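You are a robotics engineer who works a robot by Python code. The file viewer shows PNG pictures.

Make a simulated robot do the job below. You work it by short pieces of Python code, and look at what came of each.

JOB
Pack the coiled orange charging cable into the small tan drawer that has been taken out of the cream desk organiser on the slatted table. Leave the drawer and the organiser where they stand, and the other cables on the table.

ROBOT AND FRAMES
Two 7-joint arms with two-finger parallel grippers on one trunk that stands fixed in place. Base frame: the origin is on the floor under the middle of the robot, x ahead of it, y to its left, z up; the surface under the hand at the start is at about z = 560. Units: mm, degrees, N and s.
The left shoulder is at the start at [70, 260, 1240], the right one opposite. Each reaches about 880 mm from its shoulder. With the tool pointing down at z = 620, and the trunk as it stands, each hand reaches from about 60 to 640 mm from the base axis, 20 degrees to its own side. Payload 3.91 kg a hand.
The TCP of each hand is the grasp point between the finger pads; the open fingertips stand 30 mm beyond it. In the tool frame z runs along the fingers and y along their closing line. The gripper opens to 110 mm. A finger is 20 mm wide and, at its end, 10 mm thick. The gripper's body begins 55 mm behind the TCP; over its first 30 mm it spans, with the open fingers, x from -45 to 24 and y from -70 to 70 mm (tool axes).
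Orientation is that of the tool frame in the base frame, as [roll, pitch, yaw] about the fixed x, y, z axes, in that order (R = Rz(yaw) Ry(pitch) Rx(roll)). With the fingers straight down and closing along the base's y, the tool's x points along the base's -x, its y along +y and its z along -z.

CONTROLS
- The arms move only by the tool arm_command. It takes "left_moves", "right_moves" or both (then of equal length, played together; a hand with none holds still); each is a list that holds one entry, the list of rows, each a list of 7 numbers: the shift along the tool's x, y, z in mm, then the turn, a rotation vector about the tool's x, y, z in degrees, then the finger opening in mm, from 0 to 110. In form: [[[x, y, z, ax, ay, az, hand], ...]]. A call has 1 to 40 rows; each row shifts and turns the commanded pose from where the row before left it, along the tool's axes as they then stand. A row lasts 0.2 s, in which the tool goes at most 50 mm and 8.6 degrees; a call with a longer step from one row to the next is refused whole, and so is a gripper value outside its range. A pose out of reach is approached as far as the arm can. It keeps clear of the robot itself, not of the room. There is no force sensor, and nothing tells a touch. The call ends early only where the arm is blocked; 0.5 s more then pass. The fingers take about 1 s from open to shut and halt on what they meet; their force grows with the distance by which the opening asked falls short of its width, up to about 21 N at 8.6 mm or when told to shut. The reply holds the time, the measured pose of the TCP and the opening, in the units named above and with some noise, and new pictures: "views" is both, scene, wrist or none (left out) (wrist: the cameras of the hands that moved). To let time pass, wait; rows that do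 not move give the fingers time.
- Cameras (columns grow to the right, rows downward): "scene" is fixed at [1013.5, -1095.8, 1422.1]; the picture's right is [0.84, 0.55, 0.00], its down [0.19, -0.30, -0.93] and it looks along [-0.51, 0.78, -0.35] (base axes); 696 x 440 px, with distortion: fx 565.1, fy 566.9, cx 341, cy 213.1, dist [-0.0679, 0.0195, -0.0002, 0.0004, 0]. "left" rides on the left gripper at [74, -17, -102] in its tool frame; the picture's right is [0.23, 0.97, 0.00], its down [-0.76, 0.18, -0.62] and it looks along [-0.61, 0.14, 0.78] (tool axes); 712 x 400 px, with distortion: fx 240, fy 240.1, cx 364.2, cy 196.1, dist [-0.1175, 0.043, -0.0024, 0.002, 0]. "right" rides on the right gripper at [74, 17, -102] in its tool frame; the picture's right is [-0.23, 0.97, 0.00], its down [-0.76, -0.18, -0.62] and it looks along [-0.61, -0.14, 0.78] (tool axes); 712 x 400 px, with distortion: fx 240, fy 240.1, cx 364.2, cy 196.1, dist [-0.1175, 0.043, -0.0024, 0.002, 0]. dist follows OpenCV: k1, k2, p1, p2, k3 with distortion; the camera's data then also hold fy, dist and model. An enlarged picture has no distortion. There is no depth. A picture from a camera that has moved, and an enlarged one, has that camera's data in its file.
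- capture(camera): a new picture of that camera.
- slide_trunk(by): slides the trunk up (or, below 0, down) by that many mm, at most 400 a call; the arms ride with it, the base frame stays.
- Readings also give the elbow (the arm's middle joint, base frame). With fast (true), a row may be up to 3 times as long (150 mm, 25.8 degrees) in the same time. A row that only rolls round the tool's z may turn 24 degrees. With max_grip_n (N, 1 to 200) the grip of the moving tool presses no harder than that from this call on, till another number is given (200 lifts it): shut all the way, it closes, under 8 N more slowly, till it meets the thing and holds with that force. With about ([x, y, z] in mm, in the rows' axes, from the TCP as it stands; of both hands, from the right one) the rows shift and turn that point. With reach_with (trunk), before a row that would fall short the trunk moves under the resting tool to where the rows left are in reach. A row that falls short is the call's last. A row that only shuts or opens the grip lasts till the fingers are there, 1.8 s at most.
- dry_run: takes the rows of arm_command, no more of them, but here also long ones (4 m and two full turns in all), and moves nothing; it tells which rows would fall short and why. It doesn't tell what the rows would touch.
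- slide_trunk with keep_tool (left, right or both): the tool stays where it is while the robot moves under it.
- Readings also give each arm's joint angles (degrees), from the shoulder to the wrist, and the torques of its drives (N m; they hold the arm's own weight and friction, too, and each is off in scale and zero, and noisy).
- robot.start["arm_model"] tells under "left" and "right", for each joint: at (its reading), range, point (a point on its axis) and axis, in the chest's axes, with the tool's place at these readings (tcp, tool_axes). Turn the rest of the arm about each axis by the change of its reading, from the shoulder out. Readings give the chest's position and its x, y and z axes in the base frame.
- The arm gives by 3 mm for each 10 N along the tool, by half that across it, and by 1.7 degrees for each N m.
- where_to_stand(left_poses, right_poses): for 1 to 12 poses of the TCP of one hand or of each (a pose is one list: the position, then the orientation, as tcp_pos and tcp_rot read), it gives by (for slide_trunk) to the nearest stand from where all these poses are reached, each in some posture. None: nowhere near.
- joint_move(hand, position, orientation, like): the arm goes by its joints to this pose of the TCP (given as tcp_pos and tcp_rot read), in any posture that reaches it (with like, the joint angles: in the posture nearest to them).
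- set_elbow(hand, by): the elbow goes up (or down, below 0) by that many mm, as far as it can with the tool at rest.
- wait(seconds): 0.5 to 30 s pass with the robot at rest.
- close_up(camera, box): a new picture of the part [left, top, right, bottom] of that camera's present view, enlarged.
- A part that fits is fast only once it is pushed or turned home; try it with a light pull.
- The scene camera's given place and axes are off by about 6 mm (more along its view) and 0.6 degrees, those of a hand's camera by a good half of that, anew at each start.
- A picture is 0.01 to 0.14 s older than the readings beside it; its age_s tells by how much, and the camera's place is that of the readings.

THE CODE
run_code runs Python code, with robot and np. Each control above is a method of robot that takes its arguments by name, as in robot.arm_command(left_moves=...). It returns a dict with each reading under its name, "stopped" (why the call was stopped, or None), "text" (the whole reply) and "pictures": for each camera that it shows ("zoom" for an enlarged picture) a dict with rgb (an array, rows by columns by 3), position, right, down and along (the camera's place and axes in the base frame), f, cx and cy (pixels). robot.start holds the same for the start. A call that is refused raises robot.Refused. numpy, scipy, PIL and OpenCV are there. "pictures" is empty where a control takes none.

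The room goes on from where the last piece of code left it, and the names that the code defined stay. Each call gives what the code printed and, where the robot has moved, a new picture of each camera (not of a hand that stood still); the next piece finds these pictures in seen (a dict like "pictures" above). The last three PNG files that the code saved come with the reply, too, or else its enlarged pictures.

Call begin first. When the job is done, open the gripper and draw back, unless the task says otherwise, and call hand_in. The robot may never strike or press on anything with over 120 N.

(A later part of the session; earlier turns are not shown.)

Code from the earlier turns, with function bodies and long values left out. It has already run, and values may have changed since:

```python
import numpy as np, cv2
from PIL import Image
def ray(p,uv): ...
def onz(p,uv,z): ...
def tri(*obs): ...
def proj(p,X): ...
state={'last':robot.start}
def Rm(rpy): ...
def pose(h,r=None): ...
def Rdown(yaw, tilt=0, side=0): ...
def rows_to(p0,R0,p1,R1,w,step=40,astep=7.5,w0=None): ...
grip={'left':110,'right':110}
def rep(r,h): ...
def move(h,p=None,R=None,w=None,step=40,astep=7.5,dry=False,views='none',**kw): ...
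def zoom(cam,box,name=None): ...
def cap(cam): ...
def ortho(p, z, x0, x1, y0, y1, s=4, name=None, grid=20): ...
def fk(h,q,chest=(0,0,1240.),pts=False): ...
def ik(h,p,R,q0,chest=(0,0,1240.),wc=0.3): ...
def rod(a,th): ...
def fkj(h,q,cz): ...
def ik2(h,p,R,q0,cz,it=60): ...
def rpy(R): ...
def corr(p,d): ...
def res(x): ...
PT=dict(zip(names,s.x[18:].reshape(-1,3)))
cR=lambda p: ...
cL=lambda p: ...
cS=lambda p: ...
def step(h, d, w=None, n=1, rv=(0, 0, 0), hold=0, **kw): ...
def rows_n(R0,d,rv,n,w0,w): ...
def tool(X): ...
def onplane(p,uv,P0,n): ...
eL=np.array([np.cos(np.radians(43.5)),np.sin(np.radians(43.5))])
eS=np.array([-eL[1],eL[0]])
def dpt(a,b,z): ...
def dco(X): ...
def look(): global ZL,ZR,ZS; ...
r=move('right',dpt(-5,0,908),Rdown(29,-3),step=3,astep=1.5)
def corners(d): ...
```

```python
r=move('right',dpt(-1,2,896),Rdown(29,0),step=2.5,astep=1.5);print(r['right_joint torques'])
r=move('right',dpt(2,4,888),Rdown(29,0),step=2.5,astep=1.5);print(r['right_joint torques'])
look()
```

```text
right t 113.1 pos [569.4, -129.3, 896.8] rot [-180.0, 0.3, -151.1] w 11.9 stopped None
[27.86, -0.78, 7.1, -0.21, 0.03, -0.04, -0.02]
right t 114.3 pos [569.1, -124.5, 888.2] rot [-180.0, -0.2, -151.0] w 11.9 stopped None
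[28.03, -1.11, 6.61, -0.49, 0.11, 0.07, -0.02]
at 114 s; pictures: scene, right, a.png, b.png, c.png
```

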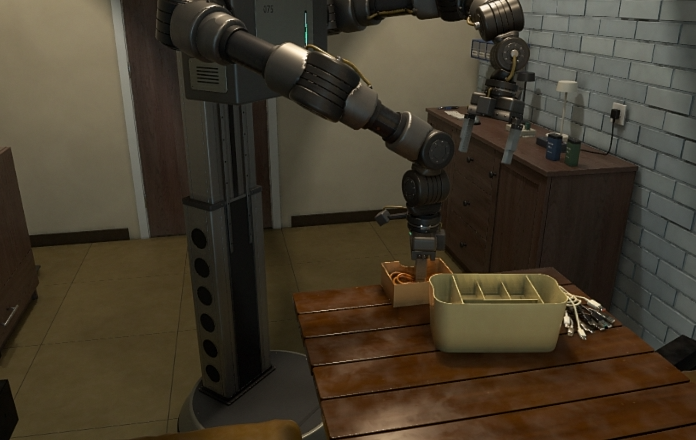

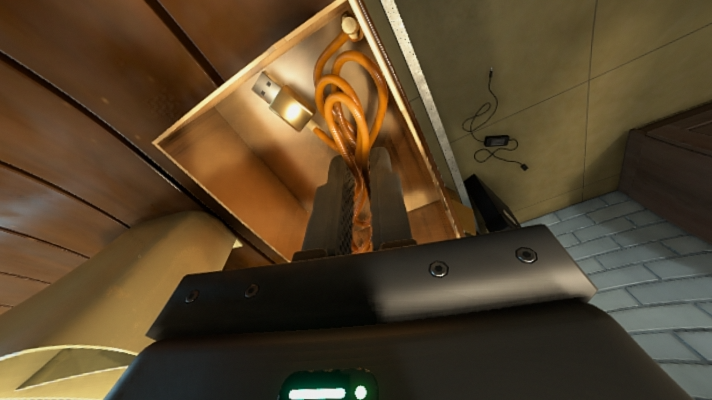

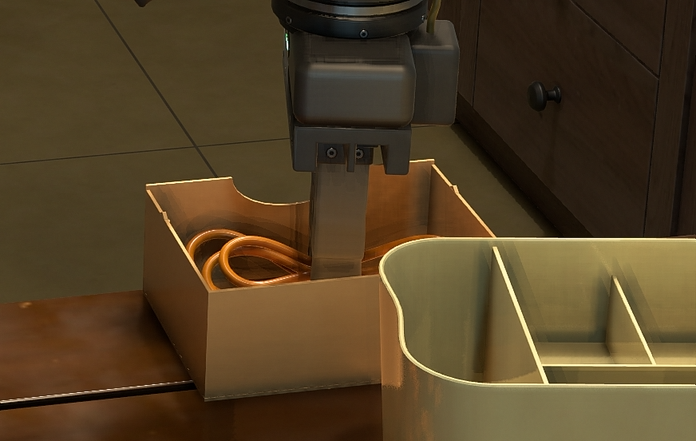

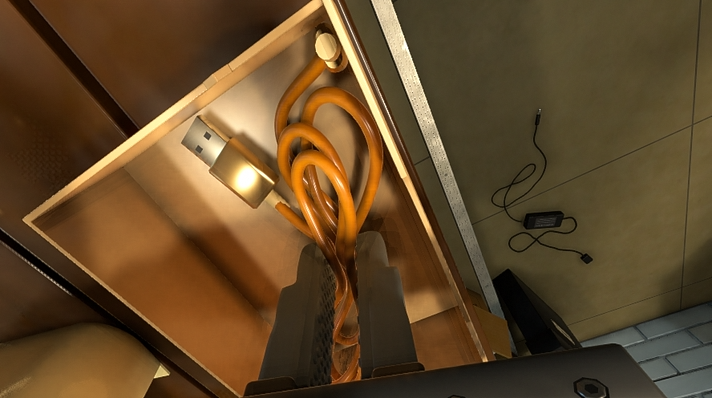

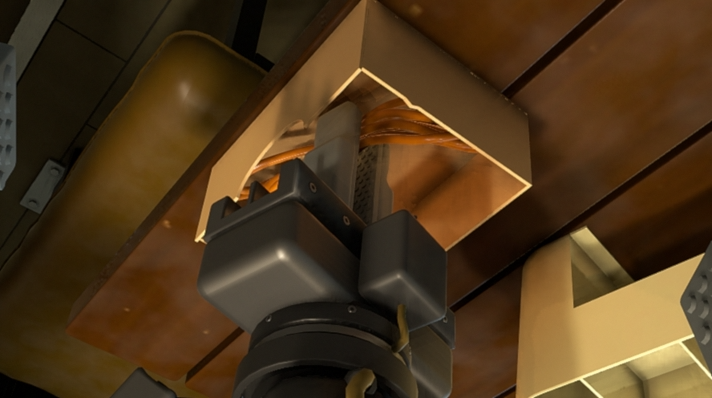

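```python
r=move('right',dpt(-3,-2,887),Rdown(30,0),step=2.5,astep=1.5);print(dco(pose('right')[0]))
grip['right']=12
r=step('right',[0,0,0],w=46,n=8,hold=2);rep(r,'right')
look()
```

```text
right t 115.5 pos [572.3, -133.3, 888.0] rot [-179.9, 0.0, -150.0] w 11.9 stopped None
[ -1.8  -3.2 888. ]
right t 119.1 pos [572.4, -133.3, 887.8] rot [-179.9, -0.1, -150.0] w 46.2 stopped None
at 119 s; pictures: scene, right, a.png, b.png, c.png
```

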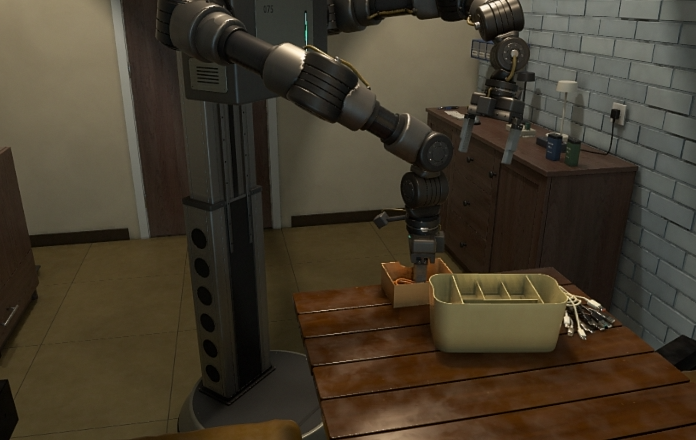

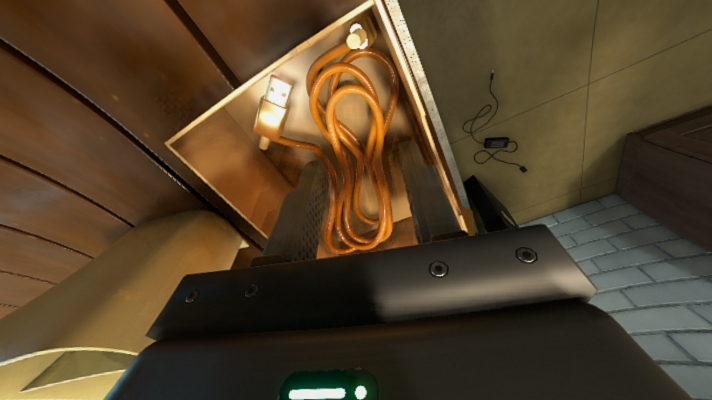

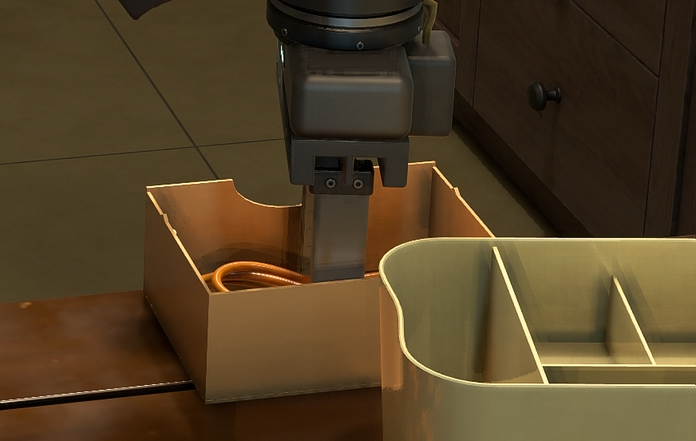

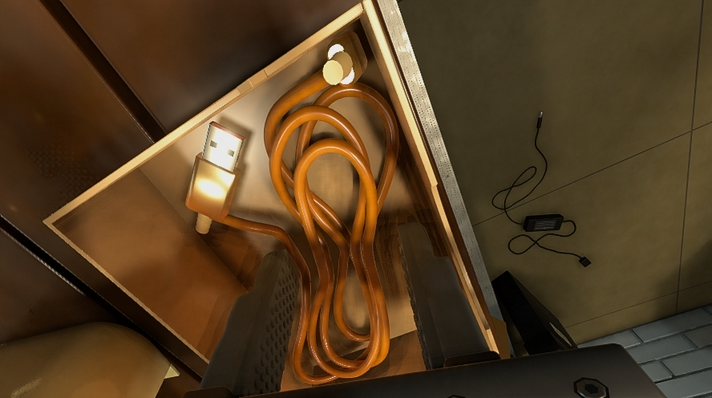

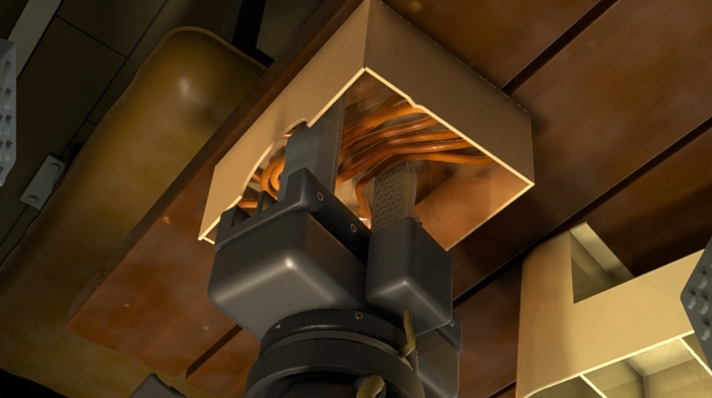

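```python
r=move('right',dpt(-3,-5,897),Rdown(30,0),step=2.5)
r=move('right',dpt(-3,-5,950),Rdown(30,0),step=6)
r=move('right',dpt(10,-5,1000),Rdown(43.5,0),w=110,step=15,astep=4)
r=robot.wait(seconds=2);state['last']=r
look()
```

```text
right t 120.4 pos [571.6, -135.0, 896.4] rot [-179.9, -0.1, -150.0] w 46.2 stopped None
right t 122.6 pos [571.8, -136.0, 948.7] rot [-179.9, -0.1, -150.1] w 46.2 stopped None
right t 123.9 pos [582.6, -125.9, 1001.2] rot [179.8, 0.2, -136.4] w 110.3 stopped None
at 126 s; pictures: scene, right, a.png, b.png, c.png
```

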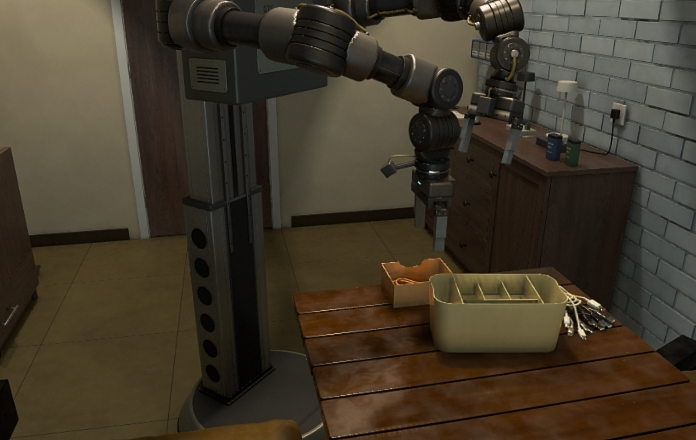

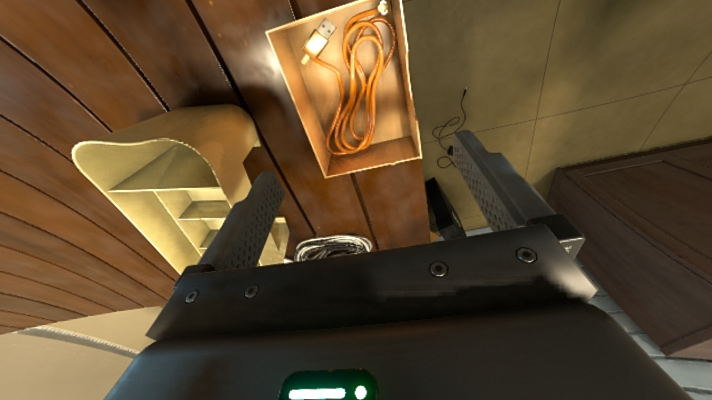

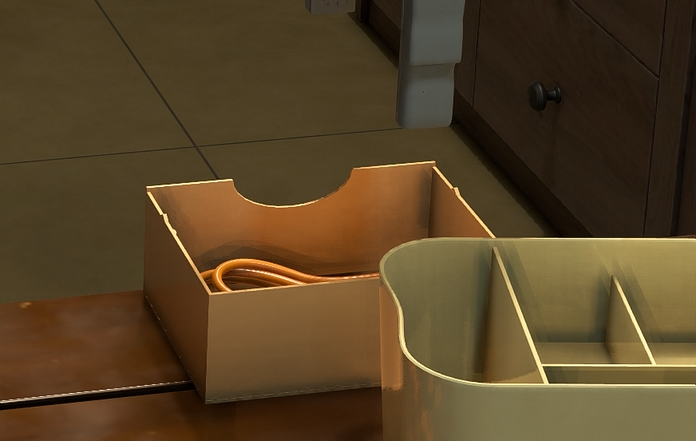

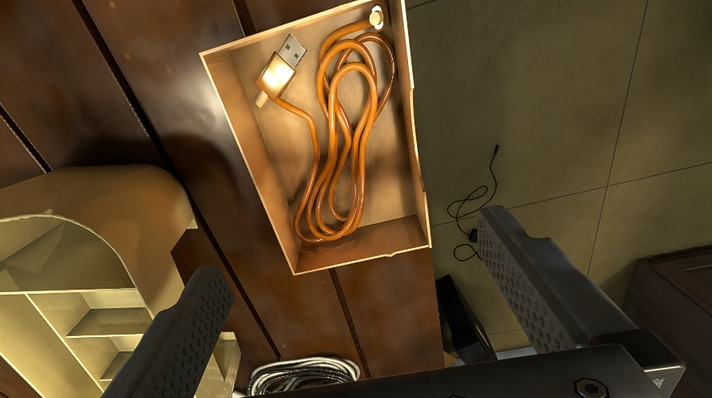

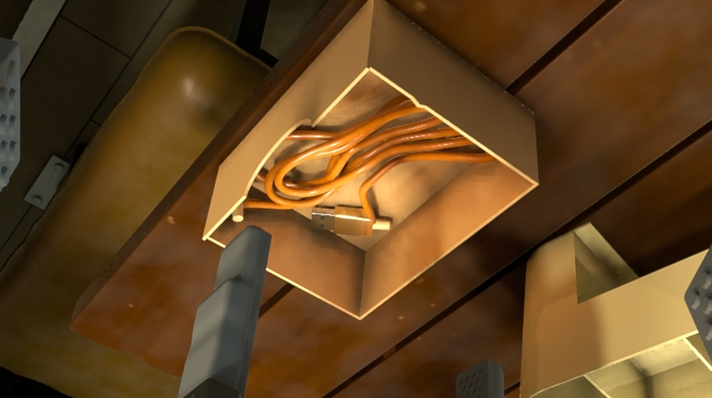

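```python
corners({'bl':[(cS(ZS),(209,294)),(cR(ZR),(199,53)),(cL(ZL),(360,319))],
         'br':[(cR(ZR),(293,275)),(cL(ZL),(539,185))],
         'fl':[(cS(ZS),(146,186)),(cL(ZL),(202,238))],
         'fr':[(cS(ZS),(435,161)),(cR(ZR),(431,247)),(cL(ZL),(369,67))]})
X,e=tri((cR(ZR),(375,19)),(cL(ZL),(238,218)));print('relief top',dco(X),e)
X,e=tri((cR(ZR),(352,66)),(cL(ZL),(277,181)));print('top loop',dco(X),e)
```

```text
bl [ 557.7 -220.6  903.7] [1.4, 1.5, 2.5] drawer [-72.5 -56.5 903.7] was [-65.2 -48.1 904. ]
br [ 650.  -130.2  903.8] [1.4, 1.4] drawer [ 56.7 -54.5 903.8] was [ 64.9 -48.1 904.2]
fl [ 489.1 -150.3  905.5] [1.4, 1.4] drawer [-73.9  41.7 905.5] was [-64.9  48.2 905.9]
fr [584.1 -60.5 905. ] [1.2, 1.6, 2.0] drawer [ 56.8  41.5 905. ] was [ 65.4  48.  905.9]
relief top [-66.6  27.6 889.4] [2.0, 2.0]
top loop [-50.5  15.2 867.9] [4.8, 4.8]
at 126 s; pictures: none, as the robot has not moved
```

```python
r=move('right',dpt(-8.2,-7,942),Rdown(43.5,0),step=10)
r=move('right',dpt(-8.2,-7,938),Rdown(43.5,0),step=10);print(dco(pose('right')[0]))
look()
```

```text
right t 127.7 pos [570.7, -139.9, 941.3] rot [179.8, 0.2, -136.4] w 110.3 stopped None
right t 128.3 pos [568.2, -139.7, 937.8] rot [-179.7, 0.1, -136.4] w 110.3 stopped None
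[ -9.2  -5.1 937.8]
at 128 s; pictures: scene, right, a.png, b.png, c.png
```

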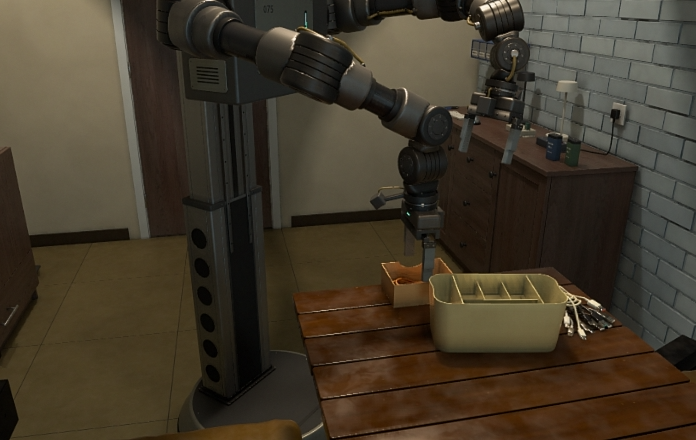

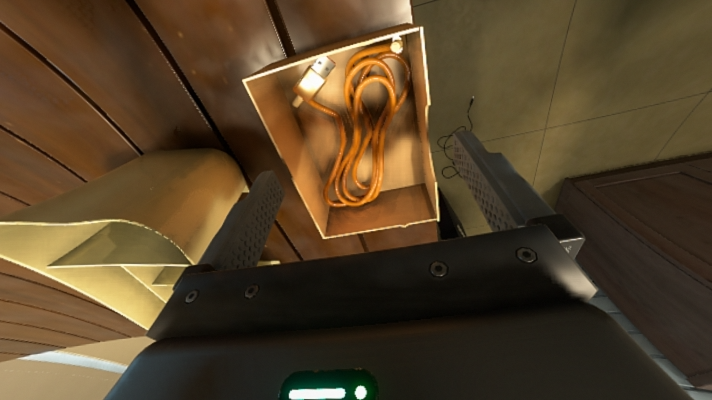

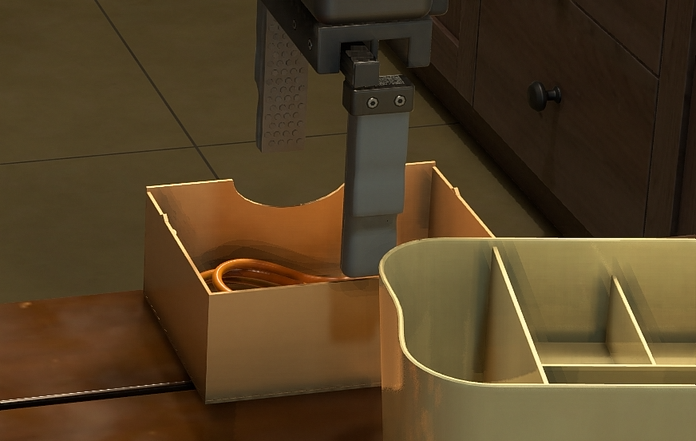

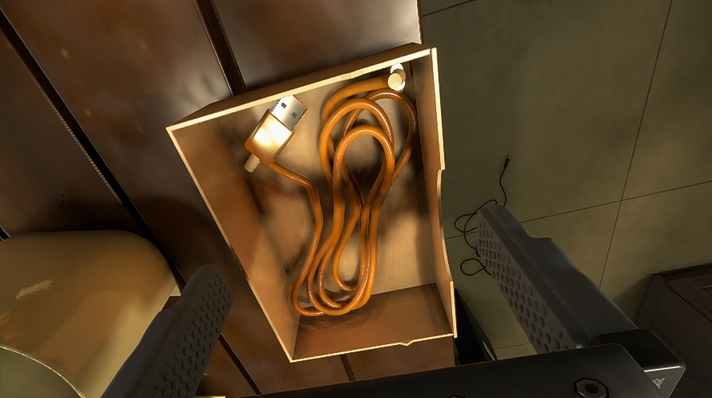

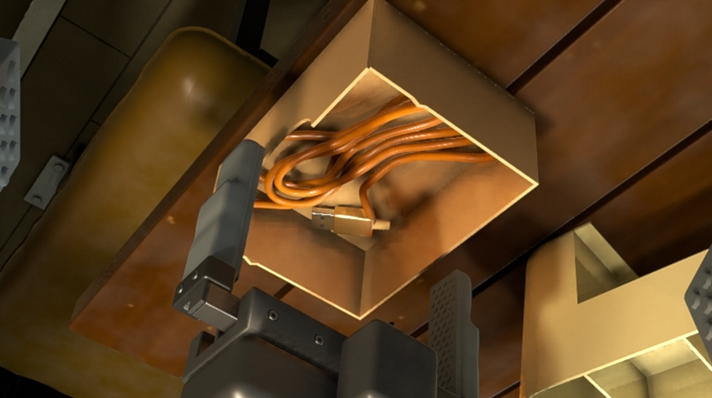

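```python
r=step('right',np.r_[-1.5*eS,-46],n=10,hold=1);rep(r,'right');print(dco(pose('right')[0]),r['right_joint torques'])
r=step('right',[0,0,0],w=90,n=3,hold=3,max_grip_n=4);rep(r,'right')
look()
```

```text
right t 130.8 pos [569.2, -140.9, 892.7] rot [-179.7, 0.1, -136.4] w 110.3 stopped None
[ -9.3  -6.6 892.7] [27.96, -1.0, 7.2, -0.22, 0.13, 0.12, -0.03]
right t 132.9 pos [569.2, -141.1, 891.4] rot [-179.8, -0.3, -136.3] w 97.1 stopped None
at 133 s; pictures: scene, right, a.png, b.png, c.png
```

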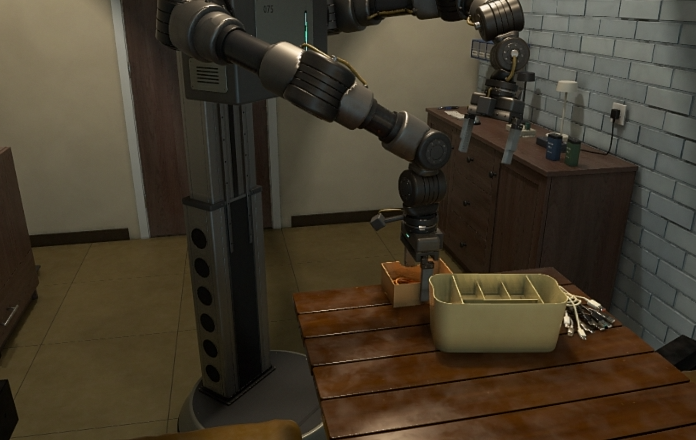

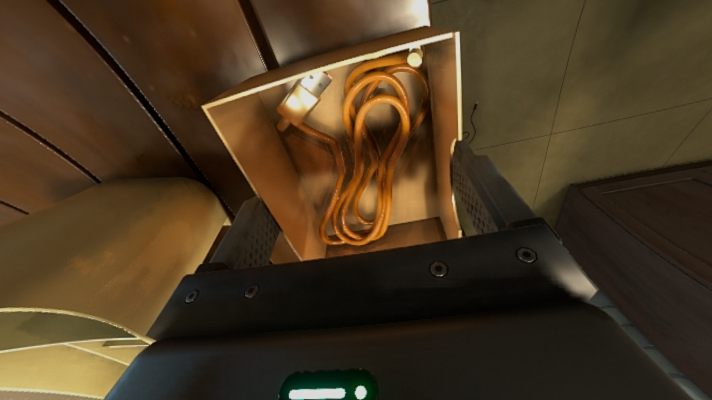

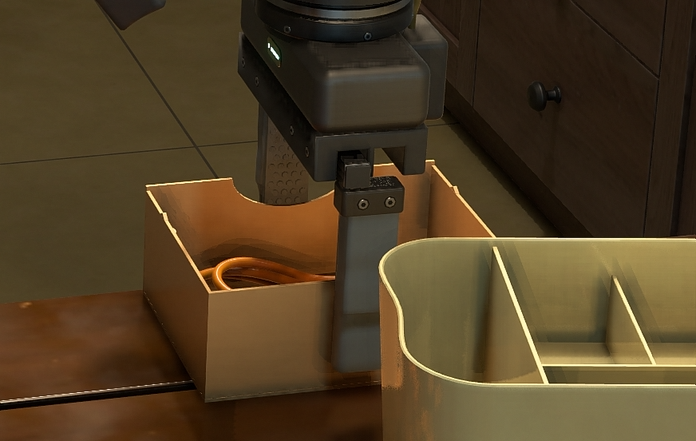

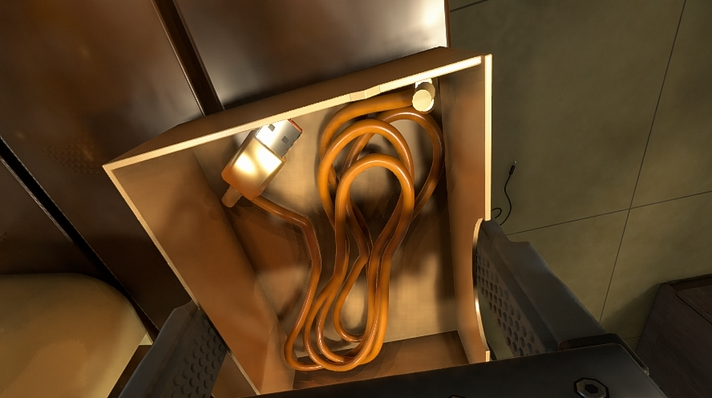

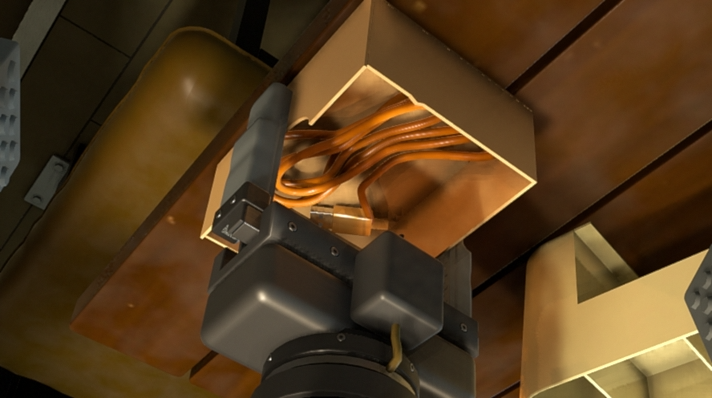

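```python
r=step('right',np.r_[8.2*eL+5.8*eS,0.2],n=8,hold=1);rep(r,'right');print(r['right_joint torques'])
grip['right']=97
r=step('right',[0,0,0],w=110,n=2,hold=2);rep(r,'right')
r=step('right',[0,0,60],n=10);r=step('right',[0,0,50],n=4);rep(r,'right')
look()
```

```text
right t 134.9 pos [571.5, -132.0, 892.0] rot [-179.9, -0.3, -136.3] w 97.0 stopped None
[27.82, -1.29, 7.52, 0.18, 0.08, -0.11, 0.06]
right t 136.0 pos [571.9, -131.9, 891.5] rot [-179.9, -0.3, -136.3] w 109.9 stopped None
right t 139.7 pos [571.3, -132.4, 1002.2] rot [-179.9, -0.3, -136.3] w 109.9 stopped None
at 140 s; pictures: scene, right, a.png, b.png, c.png
```

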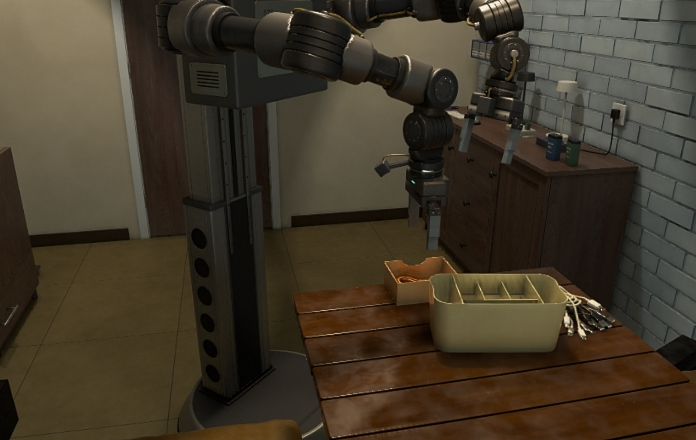

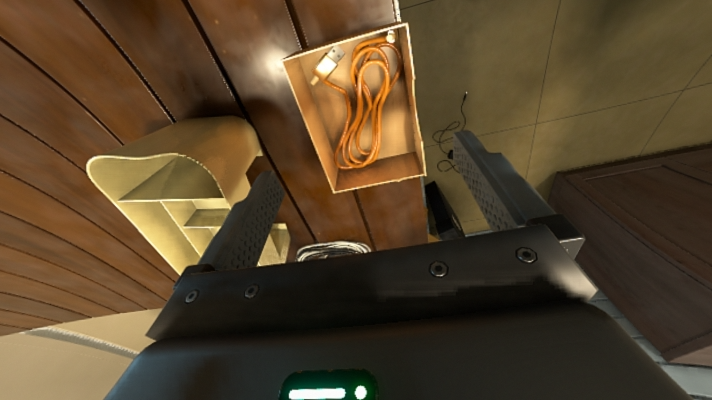

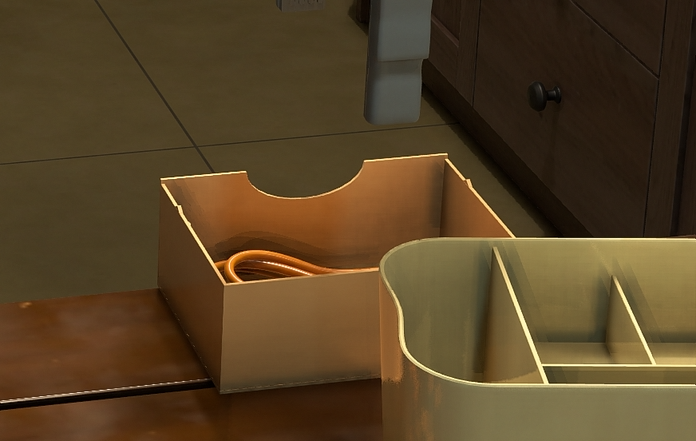

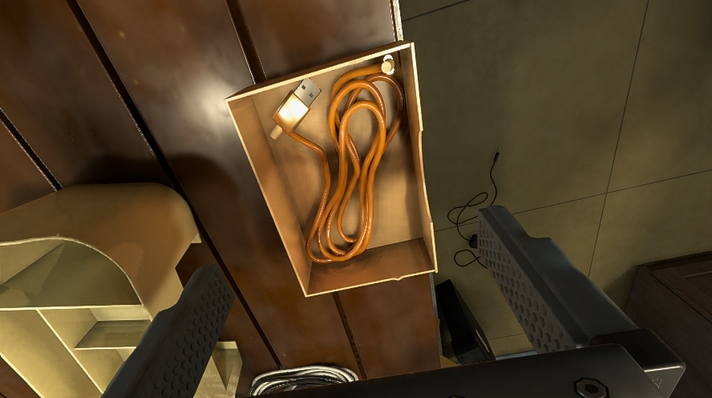

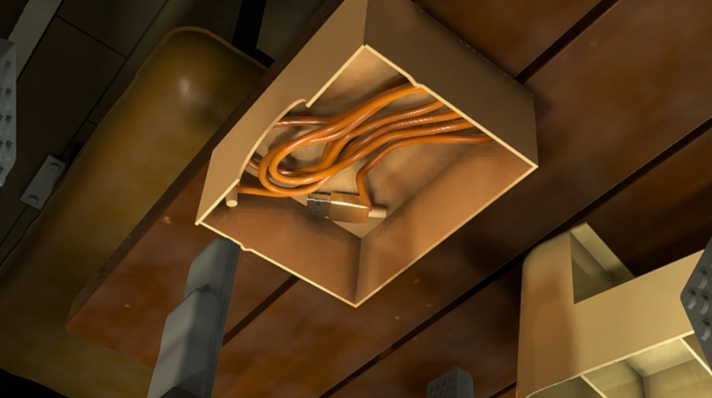

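```python
r=move('right',[550,-200,1080],Rdown(43.5),step=25)
r=move('right',[500,-340,1130],Rdown(60),step=25)
r=robot.wait(seconds=6);state['last']=r
ZS=zoom('scene',[360,225,485,315],'a.png')
pl=cap('left');c=proj(pl,dpt(0,0,900))[0]
ZL=zoom('left',[c[0]-70,c[1]-50,c[0]+70,c[1]+50],'c.png')
now=cap('scene')['rgb'];st=robot.start['pictures']['scene']['rgb']
Image.fromarray(cv2.resize(np.vstack([st[240:390,280:640],now[240:390,280:640]]),None,fx=2.5,fy=2.5)).save('b.png')
rep(r,'right');rep(r,'left')
```

```text
right t 141.1 pos [548.5, -197.6, 1079.4] rot [-179.8, 0.2, -136.4] w 109.9 stopped None
right t 143.2 pos [500.8, -340.5, 1129.6] rot [179.8, 0.1, -120.3] w 109.9 stopped None
right t 149.2 pos [500.9, -341.3, 1130.3] rot [179.8, 0.1, -120.4] w 109.9 stopped None
left t 149.2 pos [620.5, 69.8, 1130.2] rot [-179.9, 14.8, 69.9] w 110.0 stopped None
at 149 s; pictures: scene, right, a.png, c.png, b.png
```

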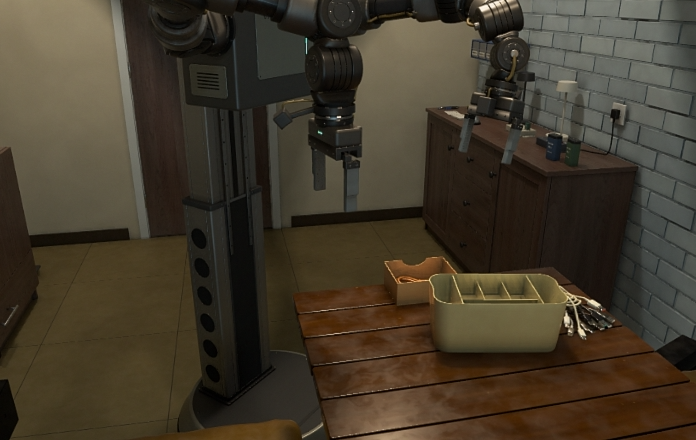

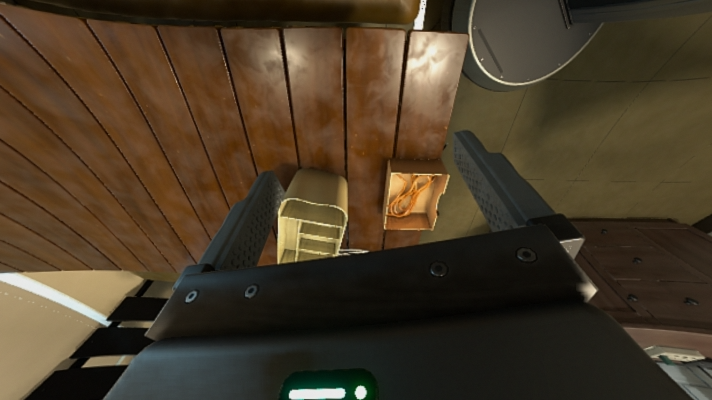

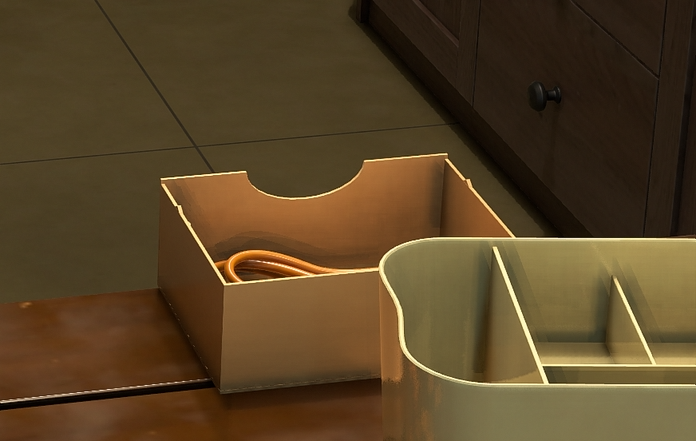

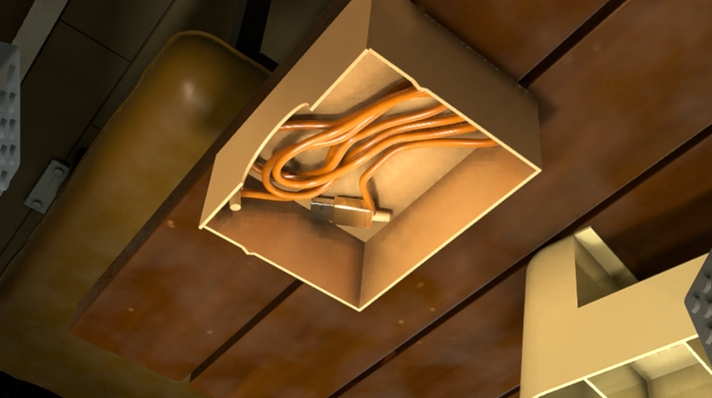

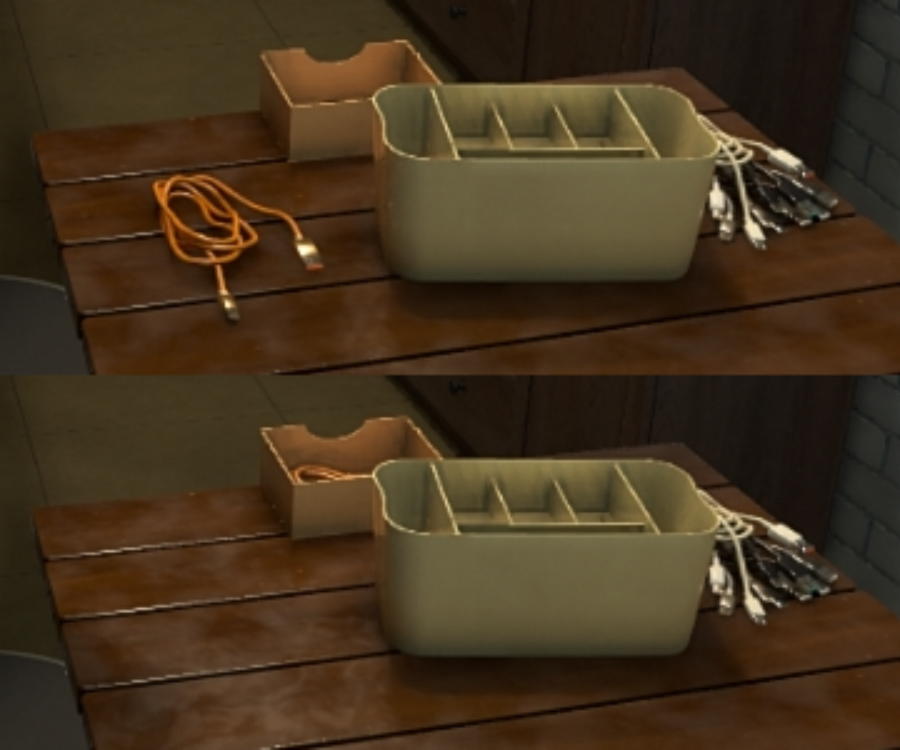

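Request:
hand_in()

```text
Handed in.
```

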